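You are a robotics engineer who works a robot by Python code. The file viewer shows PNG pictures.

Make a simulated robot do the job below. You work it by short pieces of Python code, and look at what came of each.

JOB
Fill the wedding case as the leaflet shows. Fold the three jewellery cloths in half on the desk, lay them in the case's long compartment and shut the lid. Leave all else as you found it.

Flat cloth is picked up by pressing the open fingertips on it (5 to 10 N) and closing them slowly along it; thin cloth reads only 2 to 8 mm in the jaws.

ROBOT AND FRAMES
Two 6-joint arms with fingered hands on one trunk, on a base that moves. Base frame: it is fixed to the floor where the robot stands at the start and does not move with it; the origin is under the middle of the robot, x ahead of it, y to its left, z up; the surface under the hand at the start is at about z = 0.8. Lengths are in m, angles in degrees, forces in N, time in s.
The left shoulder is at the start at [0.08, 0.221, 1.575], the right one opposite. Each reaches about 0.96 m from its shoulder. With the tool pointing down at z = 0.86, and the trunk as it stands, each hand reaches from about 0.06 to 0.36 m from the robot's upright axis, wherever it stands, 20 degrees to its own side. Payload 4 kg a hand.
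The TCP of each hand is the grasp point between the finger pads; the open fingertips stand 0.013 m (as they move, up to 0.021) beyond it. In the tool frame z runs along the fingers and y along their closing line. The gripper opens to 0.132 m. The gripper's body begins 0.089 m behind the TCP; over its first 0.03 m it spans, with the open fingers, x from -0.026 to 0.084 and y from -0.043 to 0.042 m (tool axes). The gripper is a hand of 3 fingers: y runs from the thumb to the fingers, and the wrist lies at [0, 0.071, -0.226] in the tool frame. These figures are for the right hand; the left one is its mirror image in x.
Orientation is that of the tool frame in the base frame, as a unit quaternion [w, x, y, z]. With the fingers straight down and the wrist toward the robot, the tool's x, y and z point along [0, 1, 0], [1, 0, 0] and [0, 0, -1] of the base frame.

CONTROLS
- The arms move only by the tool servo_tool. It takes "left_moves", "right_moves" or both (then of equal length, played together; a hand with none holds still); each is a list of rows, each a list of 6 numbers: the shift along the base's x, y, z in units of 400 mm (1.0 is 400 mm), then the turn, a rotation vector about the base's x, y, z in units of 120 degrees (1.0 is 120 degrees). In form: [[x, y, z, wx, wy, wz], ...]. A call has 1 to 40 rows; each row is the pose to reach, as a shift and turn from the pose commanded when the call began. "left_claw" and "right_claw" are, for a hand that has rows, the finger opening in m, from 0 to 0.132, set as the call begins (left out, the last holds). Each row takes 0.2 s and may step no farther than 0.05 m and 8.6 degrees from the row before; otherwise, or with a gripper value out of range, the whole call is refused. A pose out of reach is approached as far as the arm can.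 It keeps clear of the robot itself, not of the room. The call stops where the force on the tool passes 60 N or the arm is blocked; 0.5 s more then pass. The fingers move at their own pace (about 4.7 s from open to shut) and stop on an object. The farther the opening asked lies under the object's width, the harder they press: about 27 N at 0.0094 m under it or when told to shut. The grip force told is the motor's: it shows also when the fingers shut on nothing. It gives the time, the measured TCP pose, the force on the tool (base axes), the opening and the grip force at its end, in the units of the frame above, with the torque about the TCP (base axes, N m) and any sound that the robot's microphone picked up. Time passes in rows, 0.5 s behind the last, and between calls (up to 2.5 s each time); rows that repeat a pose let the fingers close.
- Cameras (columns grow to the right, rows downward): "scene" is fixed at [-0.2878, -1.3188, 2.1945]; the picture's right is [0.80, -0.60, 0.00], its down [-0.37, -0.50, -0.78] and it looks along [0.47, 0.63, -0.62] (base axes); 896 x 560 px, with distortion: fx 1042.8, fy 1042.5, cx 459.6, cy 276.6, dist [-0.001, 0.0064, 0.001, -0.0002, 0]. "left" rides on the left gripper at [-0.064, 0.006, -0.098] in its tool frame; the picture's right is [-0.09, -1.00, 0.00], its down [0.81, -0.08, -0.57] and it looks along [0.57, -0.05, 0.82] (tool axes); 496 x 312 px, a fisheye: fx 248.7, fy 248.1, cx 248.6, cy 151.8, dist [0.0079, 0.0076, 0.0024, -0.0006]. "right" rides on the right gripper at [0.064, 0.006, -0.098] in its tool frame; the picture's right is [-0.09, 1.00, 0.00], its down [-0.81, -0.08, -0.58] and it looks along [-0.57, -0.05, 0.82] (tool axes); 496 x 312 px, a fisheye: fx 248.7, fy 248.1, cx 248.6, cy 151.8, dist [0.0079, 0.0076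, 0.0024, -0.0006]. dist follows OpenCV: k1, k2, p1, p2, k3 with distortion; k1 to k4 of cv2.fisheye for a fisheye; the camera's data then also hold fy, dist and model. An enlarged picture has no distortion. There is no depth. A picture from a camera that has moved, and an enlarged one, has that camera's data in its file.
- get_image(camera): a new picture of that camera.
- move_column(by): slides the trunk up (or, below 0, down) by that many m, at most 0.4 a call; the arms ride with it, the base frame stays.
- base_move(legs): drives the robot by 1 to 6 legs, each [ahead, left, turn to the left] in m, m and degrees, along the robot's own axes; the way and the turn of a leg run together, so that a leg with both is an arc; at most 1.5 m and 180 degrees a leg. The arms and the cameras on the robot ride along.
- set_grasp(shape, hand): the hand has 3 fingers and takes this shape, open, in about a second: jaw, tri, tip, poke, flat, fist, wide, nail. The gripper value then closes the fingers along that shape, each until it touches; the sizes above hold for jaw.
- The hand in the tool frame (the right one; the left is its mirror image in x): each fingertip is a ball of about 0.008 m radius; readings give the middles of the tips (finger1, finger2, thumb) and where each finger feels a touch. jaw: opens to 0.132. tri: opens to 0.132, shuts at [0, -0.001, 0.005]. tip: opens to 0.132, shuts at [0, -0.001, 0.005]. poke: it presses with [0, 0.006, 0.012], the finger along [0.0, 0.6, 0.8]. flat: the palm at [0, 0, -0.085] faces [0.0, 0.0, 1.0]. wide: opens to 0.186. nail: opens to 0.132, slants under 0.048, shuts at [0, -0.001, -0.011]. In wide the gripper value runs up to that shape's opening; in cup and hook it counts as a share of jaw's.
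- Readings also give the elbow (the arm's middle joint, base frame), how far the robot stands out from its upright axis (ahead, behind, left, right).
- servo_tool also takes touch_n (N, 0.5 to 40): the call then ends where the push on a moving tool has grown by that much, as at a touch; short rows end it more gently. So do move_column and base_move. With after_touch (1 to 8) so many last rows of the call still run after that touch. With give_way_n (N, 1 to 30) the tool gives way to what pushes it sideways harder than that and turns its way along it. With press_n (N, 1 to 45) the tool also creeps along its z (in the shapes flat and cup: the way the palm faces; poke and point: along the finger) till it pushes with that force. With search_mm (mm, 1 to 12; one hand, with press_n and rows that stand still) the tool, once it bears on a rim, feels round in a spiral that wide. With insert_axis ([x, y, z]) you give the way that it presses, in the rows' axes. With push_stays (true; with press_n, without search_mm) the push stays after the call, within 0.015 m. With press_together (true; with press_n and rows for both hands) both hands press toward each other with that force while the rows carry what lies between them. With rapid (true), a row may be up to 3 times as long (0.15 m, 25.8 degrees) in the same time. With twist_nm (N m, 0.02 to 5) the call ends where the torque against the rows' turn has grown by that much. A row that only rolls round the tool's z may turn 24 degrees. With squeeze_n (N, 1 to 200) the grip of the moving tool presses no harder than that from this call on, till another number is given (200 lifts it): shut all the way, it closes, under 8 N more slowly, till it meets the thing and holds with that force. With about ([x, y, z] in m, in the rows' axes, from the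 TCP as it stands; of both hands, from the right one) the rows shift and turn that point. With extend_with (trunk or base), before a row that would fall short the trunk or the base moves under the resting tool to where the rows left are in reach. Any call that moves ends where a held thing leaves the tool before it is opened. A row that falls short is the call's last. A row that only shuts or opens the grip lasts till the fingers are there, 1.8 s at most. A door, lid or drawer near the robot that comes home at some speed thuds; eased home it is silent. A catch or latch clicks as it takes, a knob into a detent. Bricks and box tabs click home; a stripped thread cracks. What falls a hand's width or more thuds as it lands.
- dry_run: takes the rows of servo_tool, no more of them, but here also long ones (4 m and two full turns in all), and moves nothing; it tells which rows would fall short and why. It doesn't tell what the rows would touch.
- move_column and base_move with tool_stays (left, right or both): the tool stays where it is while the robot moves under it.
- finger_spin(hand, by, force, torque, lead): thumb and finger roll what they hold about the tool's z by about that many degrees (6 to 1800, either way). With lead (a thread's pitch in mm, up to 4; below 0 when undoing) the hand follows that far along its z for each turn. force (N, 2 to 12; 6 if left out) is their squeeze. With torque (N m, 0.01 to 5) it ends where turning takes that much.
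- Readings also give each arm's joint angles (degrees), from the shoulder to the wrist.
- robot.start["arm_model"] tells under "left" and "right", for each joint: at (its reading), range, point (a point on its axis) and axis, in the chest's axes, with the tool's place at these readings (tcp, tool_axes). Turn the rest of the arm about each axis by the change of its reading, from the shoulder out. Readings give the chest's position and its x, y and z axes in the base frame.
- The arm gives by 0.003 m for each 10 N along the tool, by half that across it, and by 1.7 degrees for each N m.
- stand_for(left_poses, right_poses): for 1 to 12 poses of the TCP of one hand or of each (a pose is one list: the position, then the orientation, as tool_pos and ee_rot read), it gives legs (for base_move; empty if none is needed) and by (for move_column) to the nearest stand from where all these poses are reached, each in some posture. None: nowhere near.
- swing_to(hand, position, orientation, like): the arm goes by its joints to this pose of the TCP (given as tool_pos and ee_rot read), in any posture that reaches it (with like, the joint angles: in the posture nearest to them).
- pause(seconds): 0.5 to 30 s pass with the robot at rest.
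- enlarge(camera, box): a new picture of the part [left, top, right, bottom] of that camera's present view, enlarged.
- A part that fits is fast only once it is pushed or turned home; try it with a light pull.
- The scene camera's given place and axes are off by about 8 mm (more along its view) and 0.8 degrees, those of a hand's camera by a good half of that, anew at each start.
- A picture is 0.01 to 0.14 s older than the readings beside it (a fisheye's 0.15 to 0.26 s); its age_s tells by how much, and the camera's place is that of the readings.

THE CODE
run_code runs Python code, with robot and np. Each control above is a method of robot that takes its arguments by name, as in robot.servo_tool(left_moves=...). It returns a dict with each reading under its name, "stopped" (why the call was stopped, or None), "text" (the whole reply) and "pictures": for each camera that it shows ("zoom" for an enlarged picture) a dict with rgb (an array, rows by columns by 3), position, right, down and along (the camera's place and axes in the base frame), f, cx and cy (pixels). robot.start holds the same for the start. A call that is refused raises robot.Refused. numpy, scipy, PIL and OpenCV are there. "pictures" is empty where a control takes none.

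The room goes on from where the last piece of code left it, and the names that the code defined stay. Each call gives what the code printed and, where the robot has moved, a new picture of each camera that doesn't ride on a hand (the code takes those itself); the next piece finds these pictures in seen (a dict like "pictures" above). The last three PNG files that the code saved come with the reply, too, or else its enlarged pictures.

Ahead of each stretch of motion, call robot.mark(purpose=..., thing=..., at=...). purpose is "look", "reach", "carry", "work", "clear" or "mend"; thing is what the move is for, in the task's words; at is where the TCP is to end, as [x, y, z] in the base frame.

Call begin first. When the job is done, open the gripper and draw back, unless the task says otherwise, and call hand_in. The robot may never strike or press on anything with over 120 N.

Request:
begin()

```text
The code runs in /workdir/runs/start0.
time: 0.0
left_tool_pos: [0.5031, 0.3698, 0.9068]
left_ee_rot: [-0.001, 0.707, 0.707, -0.001]
left_contact_force: [0.0, 0.0, 0.0]
left_torque: [0.0, 0.0, 0.0]
left_opening: 0.1318
left_grasp_force: 0.0
left_shape: jaw
left_fingertips: [[-0.0124, 0.0735, 0.005], [0.0117, 0.0741, 0.0052], [0.0003, -0.0744, 0.0042]]
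left_joint angles: [16.8, 24.1, 0.0, 53.1, -11.9, -115.3, -18.2]
left_elbow: [0.26, 0.275, 1.248]
right_tool_pos: [0.5586, -0.0922, 0.9384]
right_ee_rot: [-0.001, 0.706, 0.708, 0.0]
right_contact_force: [0.0, 0.0, 0.0]
right_torque: [0.0, 0.0, 0.0]
right_opening: 0.1318
right_grasp_force: 0.1
right_shape: jaw
right_fingertips: [[0.0124, 0.0741, 0.0051], [-0.0122, 0.0735, 0.0049], [0.0003, -0.0746, 0.0042]]
right_joint angles: [-13.2, 33.1, 0.0, 43.6, 9.3, -115.6, 14.0]
right_elbow: [0.311, -0.167, 1.281]
trunk travel left (down, up): [-0.827, 0.013]
robot x, y, heading: [-0.0019, 0.0046, -0.0]
stands out: [0.69, 0.29, 0.42, 0.31]
chest position: [0.0048, 0.0012, 1.5745]
chest axes: [[1.0, 0.0, -0.0031], [0.0, 1.0, -0.0007], [0.0031, 0.0007, 1.0]]
at 0 s; pictures: scene
```

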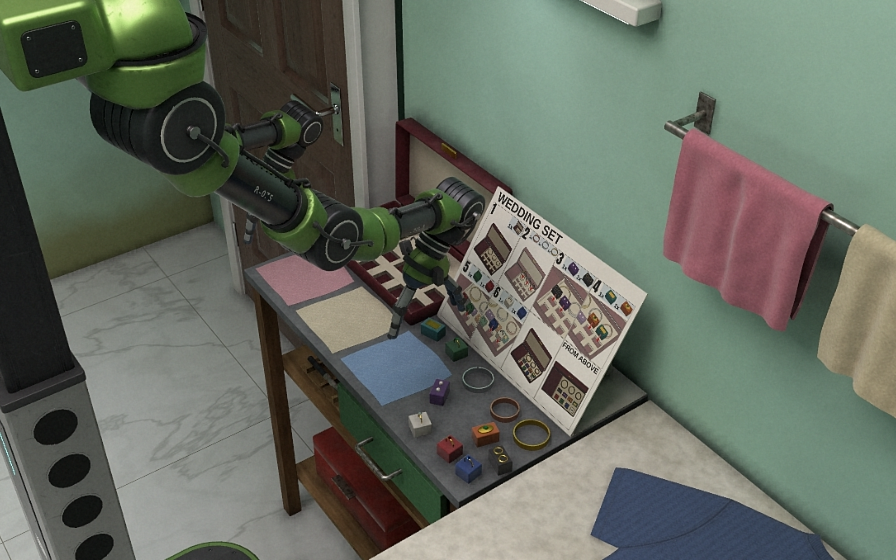

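```python
from PIL import Image
import cv2, os
def save(p,name,scale=1):
    im=Image.fromarray(p['rgb'])
    if scale!=1: im=im.resize((int(im.width*scale),int(im.height*scale)),Image.LANCZOS)
    im.save(name)
r=robot.enlarge(camera='scene',box=[430,180,660,440]); z1=r['pictures']['zoom']; print(r['text']); print({k:v for k,v in z1.items() if k!='rgb'}, z1['rgb'].shape)
save(z1,'z1.png')
r=robot.enlarge(camera='scene',box=[390,300,580,500]); z2=r['pictures']['zoom'];save(z2,'z2.png')
r=robot.enlarge(camera='scene',box=[240,100,520,380]); z3=r['pictures']['zoom'];save(z3,'z3.png')
print(robot.start.keys())
print(robot.start['arm_model'])
```

```text
2.17 times; it has an f, cx and cy of its own
{'position': array([-0.2878, -1.3188,  2.1945]), 'right': array([ 0.8005, -0.5994,  0.    ]), 'down': array([-0.3719, -0.4967, -0.7842]), 'along': array([ 0.47  ,  0.6277, -0.6205]), 'f': 2258.5, 'cx': 262.9, 'cy': 209.3, 'age_s': 0.021} (563, 896, 3)
dict_keys(['stopped', 'text', 'time', 'left_tool_pos', 'left_ee_rot', 'left_contact_force', 'left_torque', 'left_opening', 'left_grasp_force', 'left_shape', 'left_fingertips', 'left_joint angles', 'left_elbow', 'right_tool_pos', 'right_ee_rot', 'right_contact_force', 'right_torque', 'right_opening', 'right_grasp_force', 'right_shape', 'right_fingertips', 'right_joint angles', 'right_elbow', 'trunk travel left (down, up)', 'robot x, y, heading', 'stands out', 'chest position', 'chest axes', 'pictures', 'arm_model'])
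{'left': {'at': [16.81, 24.06, 0.0, 53.07, -11.85, -115.31, -18.15], 'range': [[-107.0, 107.0], [-66.0, 124.0], [0.0, 0.0], [2.0, 147.0], [-164.0, 164.0], [-115.0, 115.0], [-172.0, 172.0]], 'point': [[0.0749, 0.2196, 0.1041], [0.0752, 0.2197, 0.0005], [0.1194, 0.233, -0.102], [0.2557, 0.2741, -0.3258], [0.3499, 0.3026, -0.3869], [0.5671, 0.3682, -0.438], [0.5224, 0.3682, -0.4918]], 'axis': [[-0.0031, -0.0007, 1.0], [0.2892, -0.9573, 0.0002], [0.0, 0.0, 0.0], [0.2892, -0.9573, 0.0002], [-0.9339, -0.2821, 0.2197], [0.2398, -0.95, -0.2002], [0.639, -0.0008, 0.7692]], 'slides': [False, False, False, False, False, False, False], 'tcp': [0.4975, 0.3684, -0.6639], 'tool_axes': [[-0.0002, 1.0, 0.0011], [1.0, 0.0002, 0.005], [0.005, 0.0011, -1.0]]}, 'right': {'at': [-13.16, 33.14, 0.0, 43.58, 9.31, -115.63, 14.02], 'range': [[-107.0, 107.0], [-66.0, 124.0], [0.0, 0.0], [2.0, 147.0], [-164.0, 164.0], [-115.0, 115.0], [-172.0, 172.0]], 'point': [[0.0749, -0.2221, 0.1038], [0.0752, -0.222, 0.0002], [0.1354, -0.2079, -0.0938], [0.3067, -0.1679, -0.2923], [0.4021, -0.1456, -0.3541], [0.6226, -0.094, -0.4068], [0.5779, -0.094, -0.4606]], 'axis': [[0.0031, 0.0007, -1.0], [0.2276, -0.9738, 0.0], [0.0, 0.0, 0.0], [0.2276, -0.9738, 0.0], [0.9484, 0.2217, -0.2267], [0.1889, -0.9693, -0.1576], [-0.6398, 0.0003, -0.7686]], 'slides': [False, False, False, False, False, False, False], 'tcp': [0.5528, -0.0936, -0.6327], 'tool_axes': [[-0.0028, 1.0, 0.0027], [1.0, 0.0028, 0.0039], [0.0039, 0.0027, -1.0]]}}
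at 0 s; pictures: z1.png, z2.png, z3.png
```

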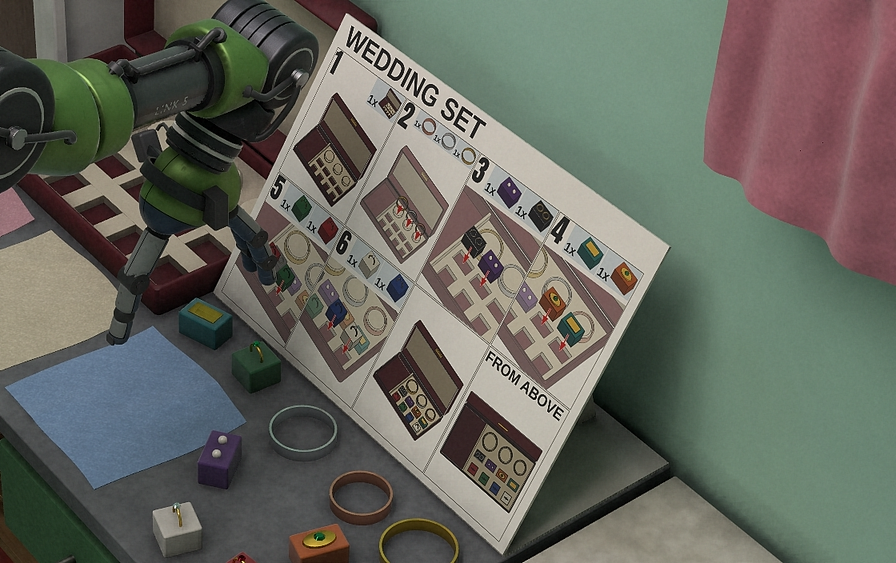

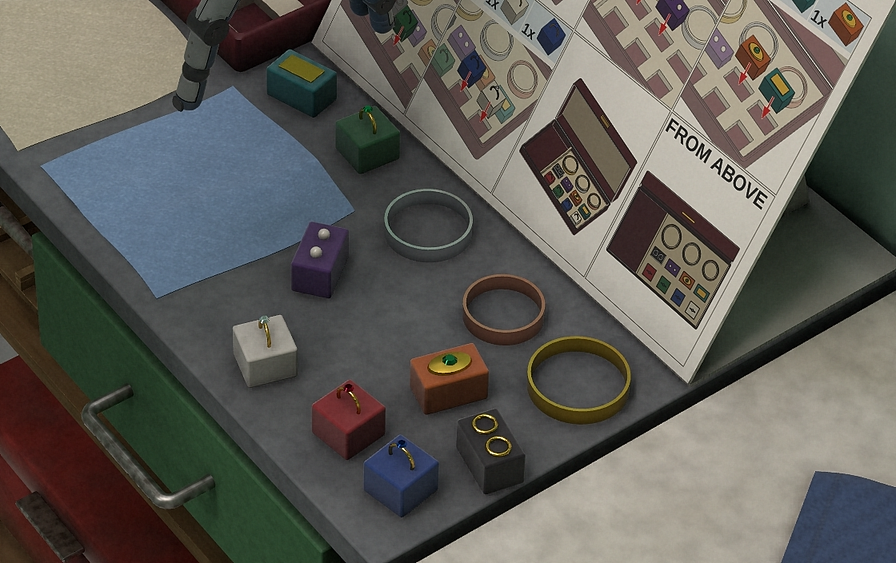

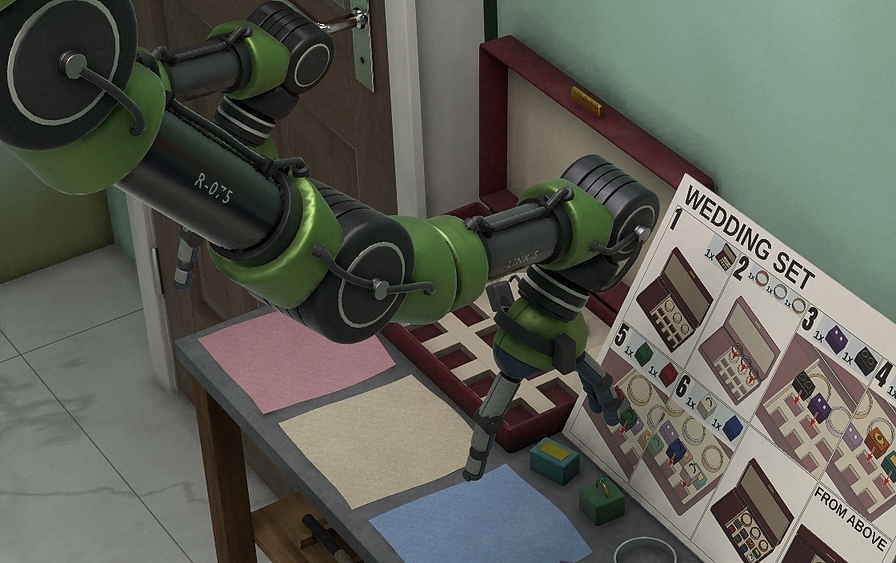

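```python
r=robot.get_image(camera='left'); L0=r['pictures']['left']; save(L0,'l.png',2); print(r['text']); print({k:v for k,v in L0.items() if k!='rgb'})
r=robot.get_image(camera='right'); R0=r['pictures']['right']; save(R0,'r.png',2);print({k:v for k,v in R0.items() if k!='rgb'})
r=robot.enlarge(camera='scene',box=[525,330,625,425]); z4=r['pictures']['zoom']; save(z4,'z4.png')
S0=robot.start['pictures']['scene']; print({k:v for k,v in S0.items() if k!='rgb'})
```

```text
taken
{'position': array([0.5096, 0.3062, 1.0046]), 'right': array([-9.956e-01, -9.430e-02,  7.000e-04]), 'down': array([-0.0767,  0.8143,  0.5753]), 'along': array([-0.0548,  0.5727, -0.8179]), 'f': 248.7, 'cx': 248.6, 'cy': 151.8, 'fy': 248.1, 'dist': array([ 0.0079,  0.0076,  0.0024, -0.0006]), 'model': 'fisheye', 'age_s': 0.227}
{'position': array([ 0.5648, -0.0277,  1.0364]), 'right': array([ 0.996 , -0.0888, -0.0019]), 'down': array([-0.0716, -0.8159,  0.5738]), 'along': array([-0.0525, -0.5714, -0.819 ]), 'f': 248.7, 'cx': 248.6, 'cy': 151.8, 'fy': 248.1, 'dist': array([ 0.0079,  0.0076,  0.0024, -0.0006]), 'model': 'fisheye', 'age_s': 0.235}
{'position': array([-0.2878, -1.3188,  2.1945]), 'right': array([ 0.8005, -0.5994,  0.    ]), 'down': array([-0.3719, -0.4967, -0.7842]), 'along': array([ 0.47  ,  0.6277, -0.6205]), 'f': 1042.8, 'cx': 459.6, 'cy': 276.6, 'fy': 1042.5, 'dist': array([-0.001 ,  0.0064,  0.001 , -0.0002,  0.    ]), 'model': 'radial', 'age_s': 0.021}
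at 0 s; pictures: l.png, r.png, z4.png
```

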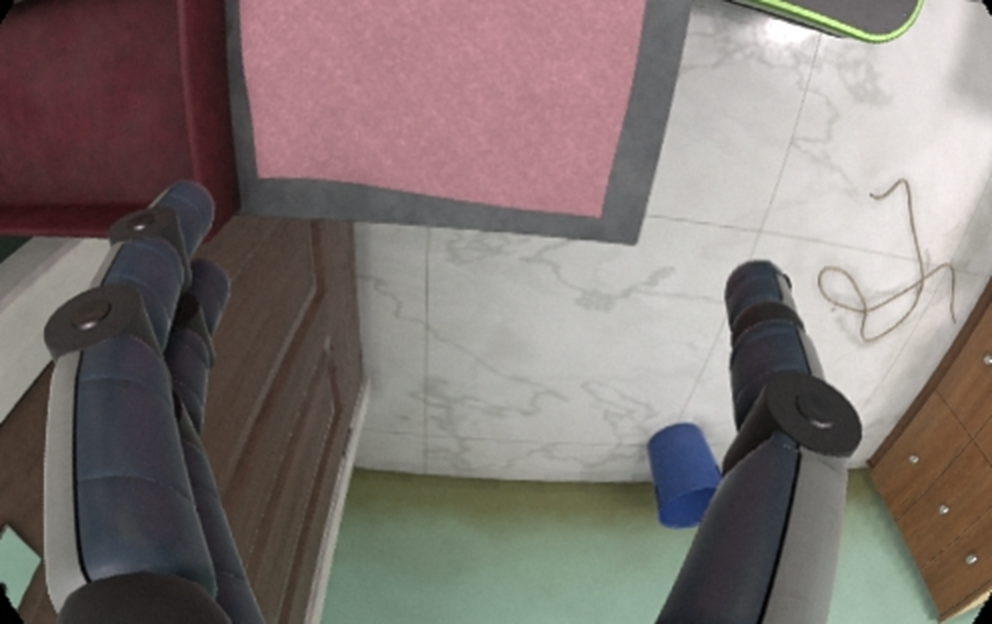

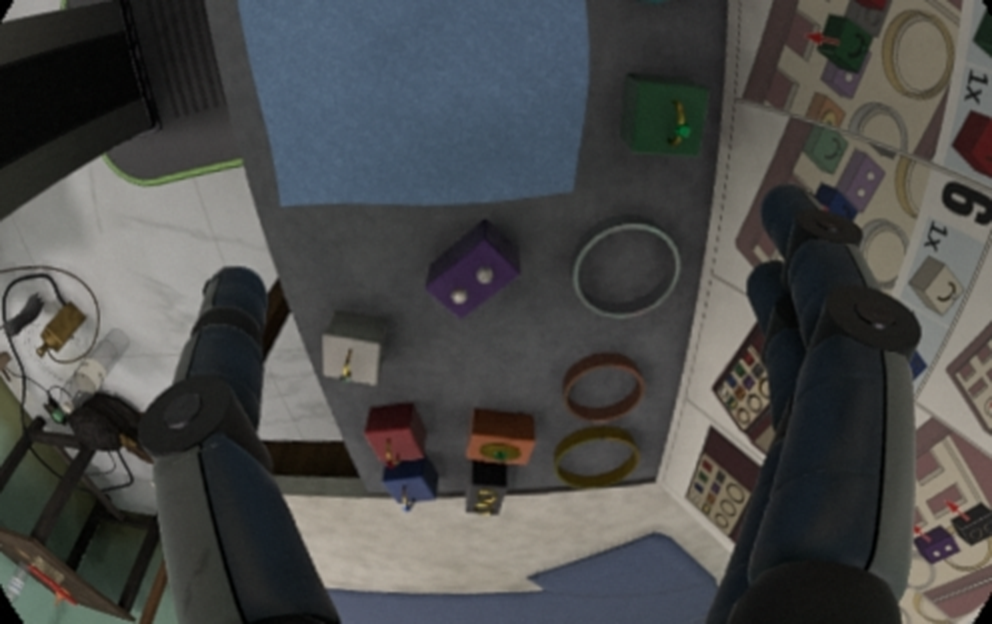

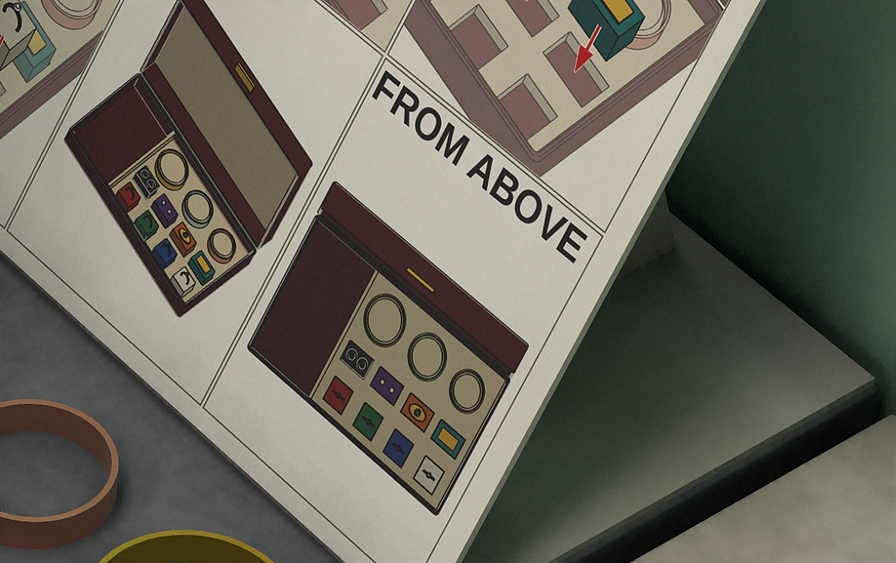

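```python
def zoom(box,name=None,cam='scene'):
    z=robot.enlarge(camera=cam,box=box)['pictures']['zoom']
    if name: save(z,name)
    return z
za=zoom([540,365,600,415],'za.png')
zb=zoom([495,220,575,305],'zb.png')
zc=zoom([530,250,640,360],'zc.png')
print(za['f'],zb['f'],zc['f'])
```

```text
11758.8 6906.9 5336.9
at 0 s; pictures: za.png, zb.png, zc.png
```

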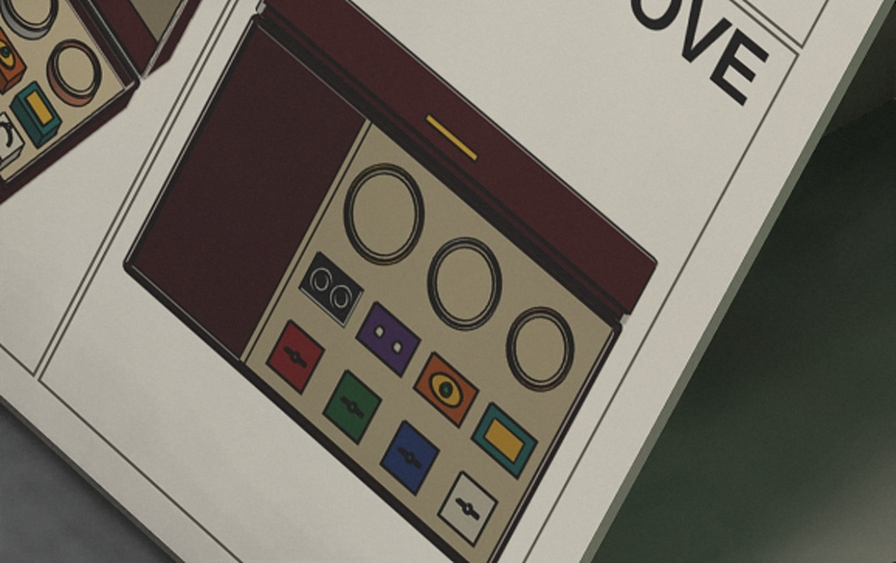

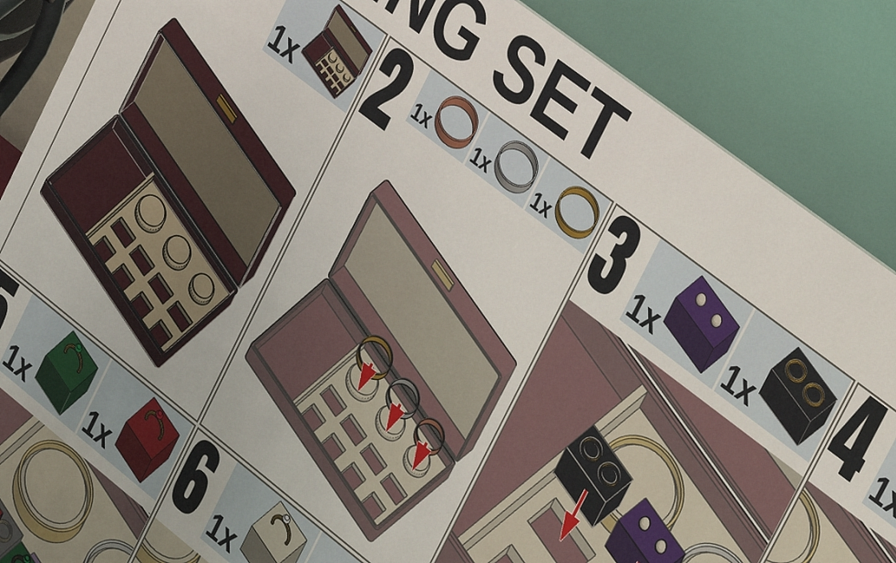

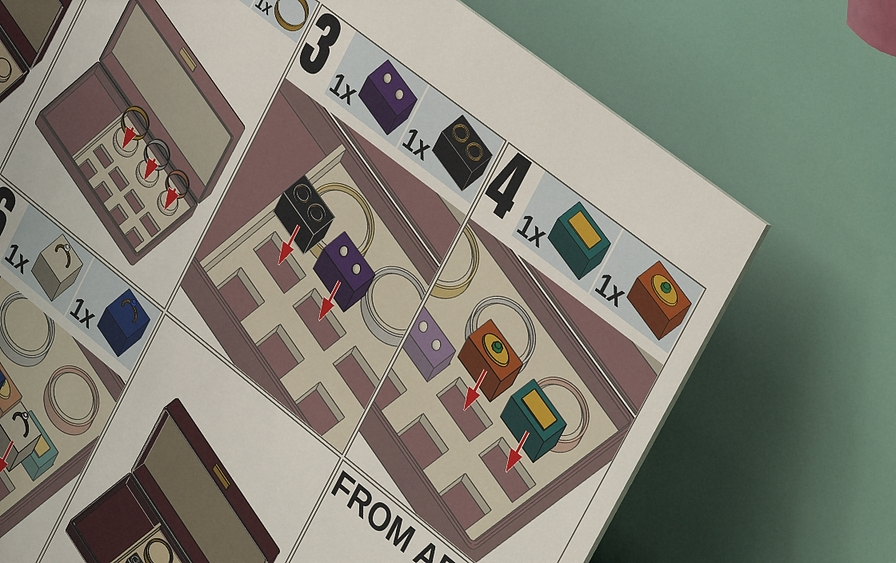

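```python
from scipy.spatial.transform import Rotation as Rot
from PIL import ImageDraw
def camR(p): return np.array([p['right'],p['down'],p['along']],float)
def ray(p,uv):
    uv=np.atleast_2d(np.array(uv,float))
    K=np.array([[p['f'],0,p['cx']],[0,p.get('fy',p['f']),p['cy']],[0,0,1.]])
    if p.get('model')=='fisheye':
        x=(uv[:,0]-K[0,2])/K[0,0]; y=(uv[:,1]-K[1,2])/K[1,1]
        td=np.hypot(x,y); th=td.copy(); k=p['dist']
        for _ in range(20):
            th=td/(1+k[0]*th**2+k[1]*th**4+k[2]*th**6+k[3]*th**8)
        s=np.sin(th)/np.maximum(td,1e-9)
        d=np.c_[x*s,y*s,np.cos(th)]
    elif p.get('model')=='radial':
        n=cv2.undistortPoints(uv.reshape(-1,1,2),K,np.array(p['dist'],float)).reshape(-1,2); d=np.c_[n,np.ones(len(n))]
    else:
        d=np.c_[(uv[:,0]-K[0,2])/K[0,0],(uv[:,1]-K[1,2])/K[1,1],np.ones(len(uv))]
    d=d@camR(p); return d/np.linalg.norm(d,axis=1,keepdims=True)
def onz(p,uv,z):
    d=ray(p,uv); o=np.array(p['position'],float); t=(z-o[2])/d[:,2]
    return o+d*t[:,None]
def proj(p,X):
    X=np.atleast_2d(np.array(X,float)); c=(X-np.array(p['position']))@camR(p).T
    fx=p['f'];fy=p.get('fy',fx)
    if p.get('model')=='fisheye':
        r=np.hypot(c[:,0],c[:,1]); th=np.arctan2(r,c[:,2]); k=p['dist']
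        td=th*(1+k[0]*th**2+k[1]*th**4+k[2]*th**6+k[3]*th**8); s=td/np.maximum(r,1e-12)
        return np.c_[p['cx']+fx*c[:,0]*s,p['cy']+fy*c[:,1]*s]
    x=c[:,0]/c[:,2];y=c[:,1]/c[:,2]
    if p.get('model')=='radial':
        k1,k2,p1,p2,k3=p['dist']; r2=x*x+y*y; f=1+k1*r2+k2*r2**2+k3*r2**3
        x,y=x*f+2*p1*x*y+p2*(r2+2*x*x), y*f+p1*(r2+2*y*y)+2*p2*x*y
    return np.c_[p['cx']+fx*x,p['cy']+fy*y]
def tri(obs):
    A=np.zeros((3,3));b=np.zeros(3);ds=[]
    for p,uv in obs:
        d=ray(p,uv)[0];M=np.eye(3)-np.outer(d,d);A+=M;b+=M@np.array(p['position']);ds.append((M,np.array(p['position'])))
    X=np.linalg.solve(A,b);return X,[np.linalg.norm(M@(X-o)) for M,o in ds]
def ortho(p,z,xr,yr,res=0.0005,name=None,grid=0.02,gain=1.0):
    # picture: up = +x, left = +y
    xs=np.arange(xr[1],xr[0],-res);ys=np.arange(yr[1],yr[0],-res)
    Y,X=np.meshgrid(ys,xs);P=np.c_[X.ravel(),Y.ravel(),np.full(X.size,z)]
    uv=proj(p,P).astype(np.float32)
    im=cv2.remap(p['rgb'],uv[:,0].reshape(X.shape),uv[:,1].reshape(X.shape),cv2.INTER_CUBIC)
    im=np.clip(im.astype(float)*gain,0,255).astype(np.uint8)
    I=Image.fromarray(im)
    if grid:
        d=ImageDraw.Draw(I,'RGBA')
        for x in np.arange(np.ceil(xr[0]/grid)*grid,xr[1],grid):
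            v=(xr[1]-x)/res; d.line([(0,v),(I.width,v)],fill=(255,255,0,60)); d.text((2,v-10),'%.3f'%x,fill=(255,255,0,255))
        for y in np.arange(np.ceil(yr[0]/grid)*grid,yr[1],grid):
            u=(yr[1]-y)/res; d.line([(u,0),(u,I.height)],fill=(255,255,0,60)); d.text((u+2,2),'%.3f'%y,fill=(255,255,0,255))
    if name: I.save(name)
    return I
ortho(S0,0.8,(0.35,0.95),(-0.5,0.5),res=0.0008,name='o1.png',grid=0.05)
ortho(R0,0.8,(0.35,0.75),(-0.5,0.05),res=0.0005,name='o2.png',grid=0.05,gain=1.4)
ortho(L0,0.8,(0.35,0.75),(0.2,0.5),res=0.0005,name='o3.png',grid=0.05)
```

```text
at 0 s; pictures: o1.png, o2.png, o3.png
```

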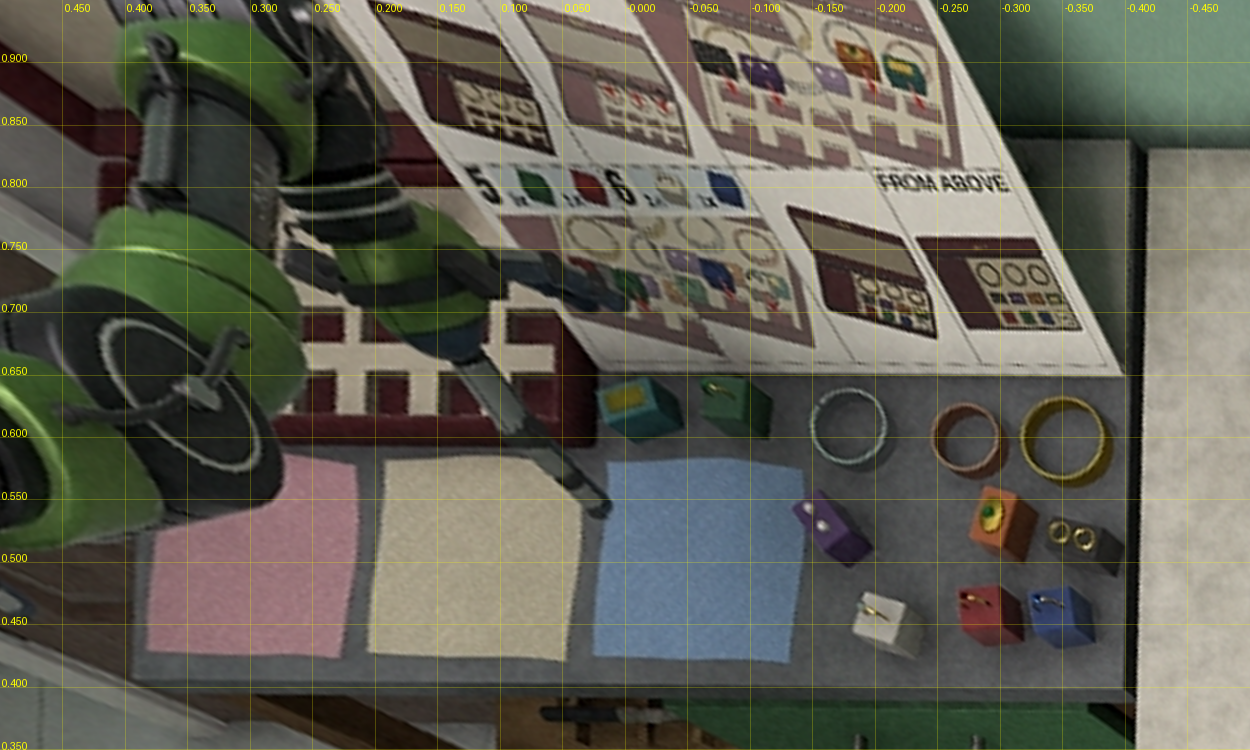

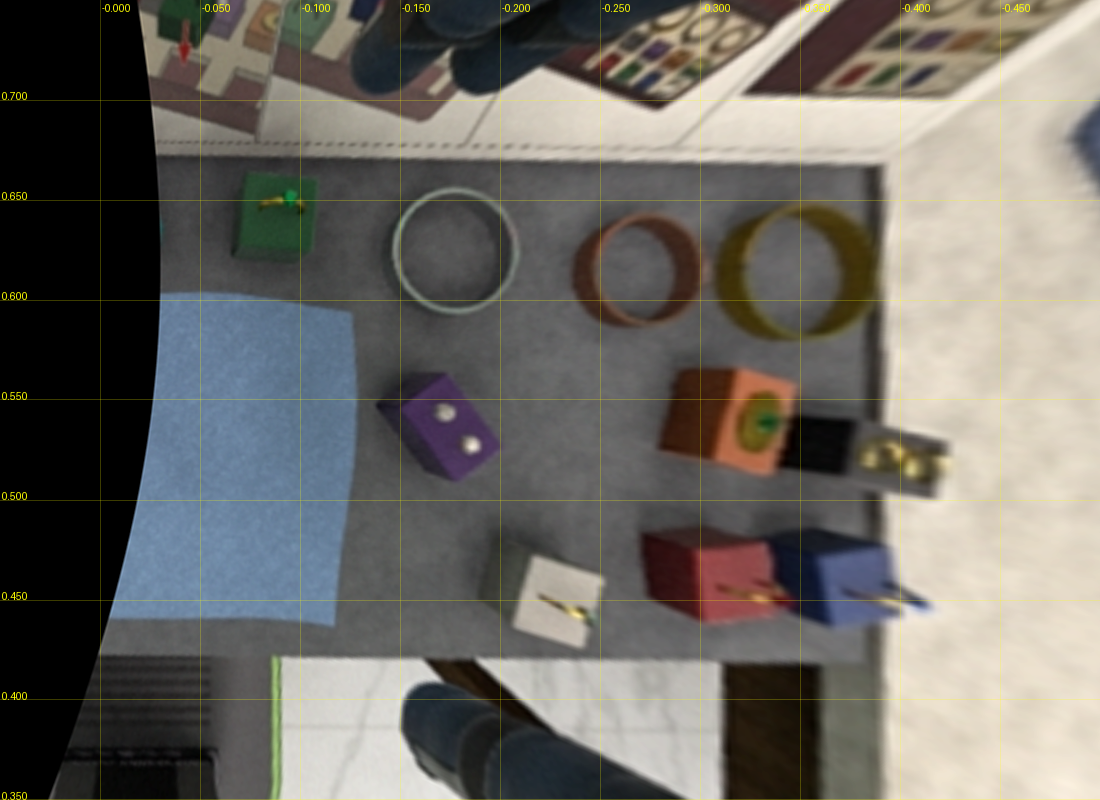

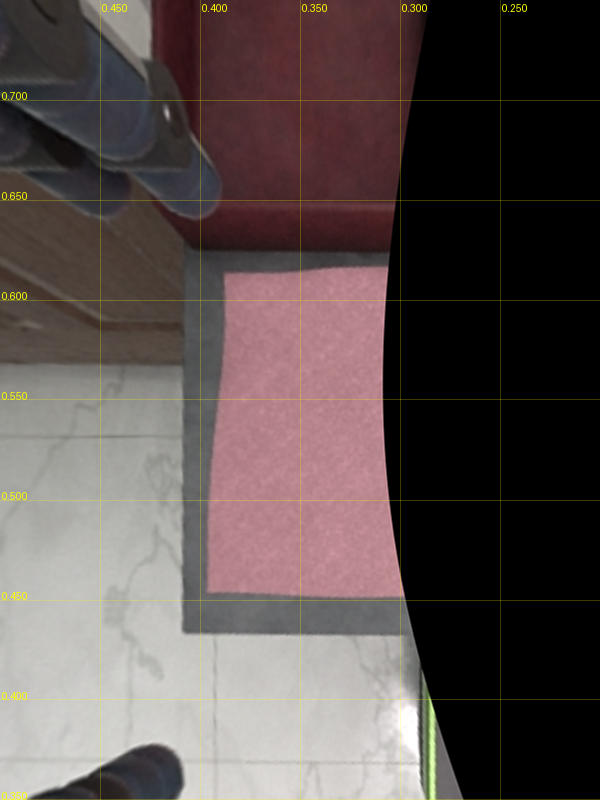

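```python
from scipy.optimize import least_squares
AM=robot.start['arm_model']
def q2R(q): return Rot.from_quat([q[1],q[2],q[3],q[0]]).as_matrix()
def R2q(R):
    q=Rot.from_matrix(R).as_quat(); return [float(q[3]),float(q[0]),float(q[1]),float(q[2])]
def fk(hand,q,full=False):
    m=AM[hand];R=np.eye(3);t=np.zeros(3);pts=[]
    for i in range(7):
        a=np.array(m['axis'][i]);p=np.array(m['point'][i]);pts.append(R@p+t)
        if np.linalg.norm(a)<.5: continue
        Ri=Rot.from_rotvec(a/np.linalg.norm(a)*np.radians(q[i]-m['at'][i])).as_matrix()
        t=t+R@(p-Ri@p);R=R@Ri
    P=R@np.array(m['tcp'])+t;RR=R@np.array(m['tool_axes']).T
    return (P,RR,pts) if full else (P,RR)
def Rdown(yaw,tilt=None):
    # yaw: direction of the tool's y (thumb->fingers) in the base frame, degrees from +x
    a=np.radians(yaw);y=np.array([np.cos(a),np.sin(a),0]);z=np.array([0,0,-1.]);R=np.c_[np.cross(y,z),y,z]
    if tilt is not None: R=Rot.from_rotvec(np.radians(tilt)).as_matrix()@R
    return R
idx=[0,1,3,4,5,6]
def ik(hand,P,R,chest,q0):
    rg=np.array(AM[hand]['range'])[idx]
    def f(x):
        q=np.zeros(7);q[idx]=x;p,r=fk(hand,q)
        return np.r_[(p+chest-P)*1000,Rot.from_matrix(r@R.T).as_rotvec()*300]
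    x0=np.clip(np.array(q0)[idx],rg[:,0]+.01,rg[:,1]-.01)
    s=least_squares(f,x0,bounds=(rg[:,0],rg[:,1]));q=np.zeros(7);q[idx]=s.x
    return q,np.linalg.norm(s.fun)
q0=robot.start['right_joint angles']
for chest in ([0.005,0,1.30],[0.04,0.15,1.30]):
    chest=np.array(chest);print('chest',chest)
    for P in ([0.615,-0.345,0.81],[0.46,-0.3,0.82],[0.80,0.24,0.84],[0.66,0.07,0.84]):
        for sg in (1,-1):
            q=q0;out=[]
            for yaw in range(0,271,15):
                q,e=ik('right',np.array(P),Rdown(sg*yaw),chest,q)
                if yaw%90==0: out.append((sg*yaw,np.round(q[idx]).astype(int).tolist(),round(e)))
            print(P,out)
```

```text
chest [0.005 0.    1.3  ]
[0.615, -0.345, 0.81] [(0, [12, 66, 2, -8, -112, -11], 36), (90, [5, 64, 2, -42, -79, -82], 96), (180, [8, 63, 2, -12, -40, -172], 162), (270, [20, 65, 2, -143, 92, -117], 72)]
[0.615, -0.345, 0.81] [(0, [12, 66, 2, -8, -112, -11], 36), (-90, [20, 65, 2, 37, -92, 63], 72), (-180, [15, 64, 2, 16, -44, 155], 144), (-270, [5, 64, 2, 138, 79, 98], 96)]
[0.46, -0.3, 0.82] [(0, [10, 59, 2, -7, -115, -10], 156), (90, [0, 58, 2, -42, -91, -80], 210), (180, [5, 59, 2, -11, -51, -172], 273), (270, [22, 59, 2, -143, 102, -117], 188)]
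[0.46, -0.3, 0.82] [(0, [10, 59, 2, -7, -115, -10], 156), (-90, [22, 59, 2, 37, -102, 63], 189), (-180, [16, 59, 2, 16, -54, 157], 263), (-270, [0, 58, 2, 138, 91, 100], 209)]
[0.8, 0.24, 0.84] [(0, [-30, 69, 12, 20, -96, 29], 177), (90, [-36, 68, 12, -31, -87, -50], 163), (180, [-35, 66, 12, -33, -40, -126], 92), (270, [-40, 61, 2, -45, 0, -172], 248)]
[0.8, 0.24, 0.84] [(0, [-30, 69, 12, 20, -96, 29], 177), (-90, [-29, 67, 12, 42, -53, 100], 108), (-180, [-26, 67, 2, 24, -17, 172], 170), (-270, [-36, 68, 12, 149, 87, 130], 163)]
[0.66, 0.07, 0.84] [(0, [-24, 66, 12, 17, -112, 26], 23), (90, [-32, 65, 12, -33, -99, -57], 2), (180, [-30, 69, 2, -28, -46, -135], 72), (270, [-38, 55, 2, -47, -6, -172], 276)]
[0.66, 0.07, 0.84] [(0, [-24, 66, 12, 17, -112, 26], 23), (-90, [-21, 69, 2, 42, -67, 95], 44), (-180, [-19, 66, 2, 18, -34, 172], 153), (-270, [-32, 65, 12, 147, 99, 123], 2)]
chest [0.04 0.15 1.3 ]
[0.615, -0.345, 0.81] [(0, [26, 59, 16, -18, -115, -28], 28), (90, [22, 26, 79, -37, -88, -117], 0), (180, [18, 17, 89, -10, -63, -172], 163), (270, [34, 39, 56, -144, 115, -114], 11)]
[0.615, -0.345, 0.81] [(0, [26, 59, 16, -18, -115, -28], 28), (-90, [35, 66, 2, 32, -98, 51], 45), (-180, [33, 64, 2, 31, -49, 130], 121), (-270, [42, 51, 2, 44, -11, 172], 282)]
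[0.46, -0.3, 0.82] [(0, [33, 5, 98, -26, -115, -47], 137), (90, [25, 3, 114, -36, -96, -125], 0), (180, [14, -11, 122, -14, -66, -172], 167), (270, [-107, -66, 29, -150, -101, 3], 277)]
[0.46, -0.3, 0.82] [(0, [33, 5, 98, -26, -115, -47], 137), (-90, [38, 7, 101, 37, -115, 71], 88), (-180, [40, -1, 117, 24, -85, 145], 0), (-270, [68, -25, 125, 25, -50, 172], 250)]
[0.8, 0.24, 0.84] [(0, [-22, 68, 12, 15, -105, 23], 102), (90, [-29, 67, 12, -34, -91, -58], 78), (180, [-27, 65, 12, -25, -43, -140], 6), (270, [-20, 66, 12, -139, 65, -84], 34)]
[0.8, 0.24, 0.84] [(0, [-22, 68, 12, 15, -105, 23], 102), (-90, [-20, 66, 12, 41, -65, 96], 34), (-180, [-18, 68, 2, 18, -27, 172], 119), (-270, [-29, 67, 12, 146, 91, 122], 78)]
[0.66, 0.07, 0.84] [(0, [-13, 69, 2, 9, -114, 13], 35), (90, [-22, 68, 2, -37, -95, -64], 70), (180, [-17, 67, 2, -17, -48, -154], 142), (270, [-7, 67, 2, -138, 80, -94], 97)]
[0.66, 0.07, 0.84] [(0, [-13, 69, 2, 9, -114, 13], 35), (-90, [-7, 67, 2, 42, -80, 86], 97), (-180, [-9, 66, 2, 12, -43, 172], 166), (-270, [-22, 68, 2, 143, 95, 116], 70)]
at 0 s; pictures: none, as the robot has not moved
```

```python
def ikall(hand,P,R,chest,tol=1.0):
    sols=[]
    sg=1 if hand=='right' else -1
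    for q5,q6,q7 in [(0,-80,0),(0,-60,120),(0,-60,-120),(60,-60,60),(-60,-60,-60),(0,40,0),(120,60,0),(-120,60,0),(120,60,120),(-120,60,-120)]:
        q,e=ik(hand,np.array(P,float),R,np.array(chest,float),[0,20,0,80,q5,q6,q7])
        if e<tol and not any(np.abs(q-s).max()<2 for s in sols): sols.append(q)
    return sols
for chest in ([0.005,0,1.45],[0.04,0.15,1.45],[0.04,0.15,1.35]):
    print('chest',chest)
    for P in ([0.615,-0.345,0.81],[0.46,-0.3,0.82],[0.80,0.24,0.84],[0.66,0.07,0.84]):
        for yaw in (0,90,180,270):
            s=[x for x in ikall('right',P,Rdown(yaw),chest)]
            print(P,yaw,[np.round(q[idx]).astype(int).tolist() for q in s])
```

```text
chest [0.005, 0, 1.45]
[0.615, -0.345, 0.81] 0 []
[0.615, -0.345, 0.81] 90 [[6, 28, 52, -41, -78, -87], [6, 28, 52, 139, 78, 93]]
[0.615, -0.345, 0.81] 180 [[15, 16, 69, 13, -47, 159]]
[0.615, -0.345, 0.81] 270 [[20, 36, 37, 37, -89, 64], [20, 36, 37, -143, 89, -116]]
[0.46, -0.3, 0.82] 0 []
[0.46, -0.3, 0.82] 90 [[1, 0, 92, -40, -90, -92], [1, 0, 92, 140, 90, 88]]
[0.46, -0.3, 0.82] 180 [[14, -10, 101, 11, -53, 162]]
[0.46, -0.3, 0.82] 270 [[21, 4, 87, 38, -104, 74], [21, 4, 87, -142, 104, -106]]
[0.8, 0.24, 0.84] 0 []
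[0.8, 0.24, 0.84] 90 []
[0.8, 0.24, 0.84] 180 []
[0.8, 0.24, 0.84] 270 []
[0.66, 0.07, 0.84] 0 []
[0.66, 0.07, 0.84] 90 []
[0.66, 0.07, 0.84] 180 [[-30, 38, 39, -27, -44, -136], [-30, 38, 39, 153, 44, 44]]
[0.66, 0.07, 0.84] 270 []
chest [0.04, 0.15, 1.45]
[0.615, -0.345, 0.81] 0 []
[0.615, -0.345, 0.81] 90 [[22, 28, 51, -40, -68, -100], [22, 28, 51, 140, 68, 80]]
[0.615, -0.345, 0.81] 180 [[33, 22, 61, 26, -51, 136], [33, 22, 61, -154, 51, -44]]
[0.615, -0.345, 0.81] 270 []
[0.46, -0.3, 0.82] 0 []
[0.46, -0.3, 0.82] 90 [[25, 0, 92, -37, -76, -110], [25, 0, 92, 143, 76, 70]]
[0.46, -0.3, 0.82] 180 [[40, -4, 95, 28, -62, 133], [40, -4, 95, -152, 62, -47]]
[0.46, -0.3, 0.82] 270 [[41, 12, 77, 32, -114, 56], [41, 12, 77, -148, 114, -124]]
[0.8, 0.24, 0.84] 0 []
[0.8, 0.24, 0.84] 90 []
[0.8, 0.24, 0.84] 180 []
[0.8, 0.24, 0.84] 270 []
[0.66, 0.07, 0.84] 0 []
[0.66, 0.07, 0.84] 90 [[-21, 37, 40, -37, -94, -66], [-21, 38, 40, 143, 94, 114]]
[0.66, 0.07, 0.84] 180 [[-17, 18, 71, -14, -52, -159]]
[0.66, 0.07, 0.84] 270 [[-7, 29, 55, 40, -81, 92], [-7, 29, 55, -140, 81, -88]]
chest [0.04, 0.15, 1.35]
[0.615, -0.345, 0.81] 0 []
[0.615, -0.345, 0.81] 90 [[22, 25, 72, -37, -82, -112], [22, 25, 72, 143, 82, 68]]
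[0.615, -0.345, 0.81] 180 [[33, 20, 80, 22, -67, 145], [33, 20, 80, -158, 67, -35]]
[0.615, -0.345, 0.81] 270 [[35, 39, 49, 34, -110, 61], [35, 39, 49, -146, 110, -119]]
[0.46, -0.3, 0.82] 0 []
[0.46, -0.3, 0.82] 90 [[25, 0, 107, -36, -89, -120], [25, 0, 107, 144, 89, 60]]
[0.46, -0.3, 0.82] 180 [[40, -3, 111, 25, -77, 141], [40, -3, 111, -155, 77, -39]]
[0.46, -0.3, 0.82] 270 []
[0.8, 0.24, 0.84] 0 []
[0.8, 0.24, 0.84] 90 []
[0.8, 0.24, 0.84] 180 []
[0.8, 0.24, 0.84] 270 []
[0.66, 0.07, 0.84] 0 []
[0.66, 0.07, 0.84] 90 [[-21, 34, 63, -39, -109, -78], [-21, 34, 63, 141, 109, 102]]
[0.66, 0.07, 0.84] 180 [[-17, 18, 88, -11, -68, -163]]
[0.66, 0.07, 0.84] 270 [[-7, 27, 74, 40, -94, 103], [-7, 27, 74, -140, 94, -77]]
at 0 s; pictures: none, as the robot has not moved
```

```python
import time
ST=robot.start
def pose(r,h): return np.array(r[h+'_tool_pos'],float),q2R(r[h+'_ee_rot'])
def tipsW(r,h):
    P,R=pose(r,h); return P+np.array(r[h+'_fingertips'])@R.T
def draw_ball(d,p,X,rad,col):
    o=np.array(p['position']);v=X-o;L=np.linalg.norm(v);v/=L
    a=np.cross(v,[0.3,0.2,1]);a/=np.linalg.norm(a);b=np.cross(v,a);t=np.linspace(0,2*np.pi,40)
    uv=proj(p,X+rad*(np.outer(np.cos(t),a)+np.outer(np.sin(t),b)))
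    d.line([tuple(u) for u in uv],fill=col)
ims=[]
for h,p in (('right',R0),('left',L0)):
    T=tipsW(ST,h);uv=proj(p,T);print(uv)
    for c in (uv[:2].mean(0),uv[2]):
        z=zoom([c[0]-64,c[1]-40,c[0]+64,c[1]+40],cam=h)
        I=Image.fromarray(np.clip(z['rgb']*1.5,0,255).astype(np.uint8));d=ImageDraw.Draw(I)
        for X in T: draw_ball(d,z,X,0.008,(255,255,0))
        ims.append(I);print({k:v for k,v in z.items() if k!='rgb'},z['rgb'].shape)
def montage(ims,cols,name):
    w=max(i.width for i in ims);h=max(i.height for i in ims);rows=(len(ims)+cols-1)//cols
    M=Image.new('RGB',(w*cols,h*rows))
    for k,i in enumerate(ims): M.paste(i,((k%cols)*w,(k//cols)*h))
    M.save(name)
montage(ims,2,'m.png')
```

```text
[[391.96031348 108.85792567]
 [382.39012534 149.04217992]
 [114.12711053 151.35434562]]
{'position': array([ 0.5648, -0.0277,  1.0364]), 'right': array([ 0.996 , -0.0888, -0.0019]), 'down': array([-0.0716, -0.8159,  0.5738]), 'along': array([-0.0525, -0.5714, -0.819 ]), 'f': 648.4, 'cx': -201.0, 'cy': 327.2, 'age_s': 0.235} (496, 496, 3)
{'position': array([ 0.5648, -0.0277,  1.0364]), 'right': array([ 0.996 , -0.0888, -0.0019]), 'down': array([-0.0716, -0.8159,  0.5738]), 'along': array([-0.0525, -0.5714, -0.819 ]), 'f': 677.1, 'cx': 693.0, 'cy': 249.2, 'age_s': 0.235} (496, 496, 3)
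[[105.92593573 106.65817096]
 [113.5783895  145.93273152]
 [383.24118366 151.22307315]]
{'position': array([0.5096, 0.3062, 1.0046]), 'right': array([-9.956e-01, -9.430e-02,  7.000e-04]), 'down': array([-0.0767,  0.8143,  0.5753]), 'along': array([-0.0548,  0.5727, -0.8179]), 'f': 644.9, 'cx': 695.9, 'cy': 336.2, 'age_s': 0.227} (496, 496, 3)
{'position': array([0.5096, 0.3062, 1.0046]), 'right': array([-9.956e-01, -9.430e-02,  7.000e-04]), 'down': array([-0.0767,  0.8143,  0.5753]), 'along': array([-0.0548,  0.5727, -0.8179]), 'f': 676.6, 'cx': -197.6, 'cy': 249.9, 'age_s': 0.227} (496, 496, 3)
at 0 s; pictures: m.png
```

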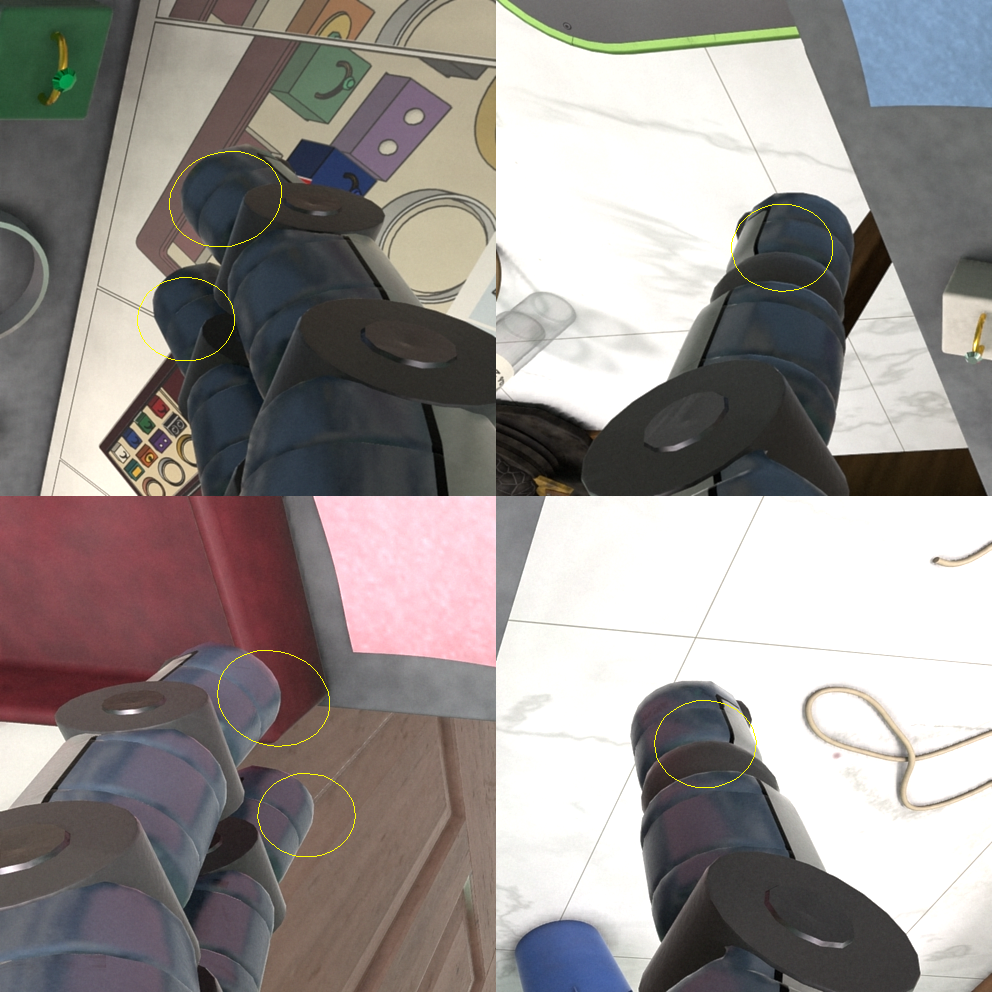

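```python
def hires(cam,box,step=None,f=None):
    """mosaic of enlargements -> one pinhole picture with the camera's axes"""
    l,t,r_,b=box
    if step is None: step=(140,88) if cam=='scene' else (80,80)
    nx=int(np.ceil((r_-l)/step[0]));ny=int(np.ceil((b-t)/step[1]));w=(r_-l)/nx;h=(b-t)/ny
    W,H=(896,560) if cam=='scene' else (496,312)
    tiles=[]
    for j in range(ny):
        for i in range(nx):
            m=3
            tiles.append(zoom([max(0,l+i*w-m),max(0,t+j*h-m),min(W,l+(i+1)*w+m),min(H,t+(j+1)*h+m)],cam=cam))
    if f is None: f=float(np.median([z['f'] for z in tiles]))
    ext=np.array([[(0-z['cx'])/z['f'],(0-z['cy'])/z['f'],(z['rgb'].shape[1]-1-z['cx'])/z['f'],(z['rgb'].shape[0]-1-z['cy'])/z['f']] for z in tiles])
    x0,y0=ext[:,0].min(),ext[:,1].min();x1,y1=ext[:,2].max(),ext[:,3].max()
    Wd,Hd=int((x1-x0)*f),int((y1-y0)*f);cx,cy=-x0*f,-y0*f
    acc=np.zeros((Hd,Wd,3),np.float32);ws=np.zeros((Hd,Wd),np.float32)
    for z in tiles:
        s=f/z['f'];M=np.array([[s,0,cx-s*z['cx']],[0,s,cy-s*z['cy']]])
        hh,ww=z['rgb'].shape[:2]
        wt=np.minimum.outer(np.minimum(np.arange(hh),np.arange(hh)[::-1]),np.minimum(np.arange(ww),np.arange(ww)[::-1])).astype(np.float32)**2
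        wt=cv2.warpAffine(wt,M,(Wd,Hd));acc+=cv2.warpAffine(z['rgb'].astype(np.float32),M,(Wd,Hd),flags=cv2.INTER_CUBIC,borderMode=cv2.BORDER_REPLICATE)*wt[...,None];ws+=wt
    p={k:tiles[0][k] for k in ('position','right','down','along')}
    p.update(rgb=np.clip(acc/np.maximum(ws,1e-6)[...,None],0,255).astype(np.uint8),f=f,cx=cx,cy=cy,cam=cam)
    return p
t0=time.time()
SH0=hires('scene',[235,105,655,510]);print(SH0['rgb'].shape,SH0['f'],time.time()-t0)
RH0=hires('right',[100,0,420,290],f=1100);print(RH0['rgb'].shape,time.time()-t0)
LH0=hires('left',[20,0,420,190],f=1100);print(LH0['rgb'].shape,time.time()-t0)
RH0['tool']=pose(ST,'right');LH0['tool']=pose(ST,'left')
save(SH0,'sh.png',0.6);save(RH0,'rh.png',0.7);save(LH0,'lh.png',0.6)
```

```text
(2550, 2614, 3) 6397.9 12.25717568397522
(1886, 1975, 3) 20.01260733604431
(1709, 2843, 3) 28.33830499649048
at 0 s; pictures: sh.png, rh.png, lh.png
```

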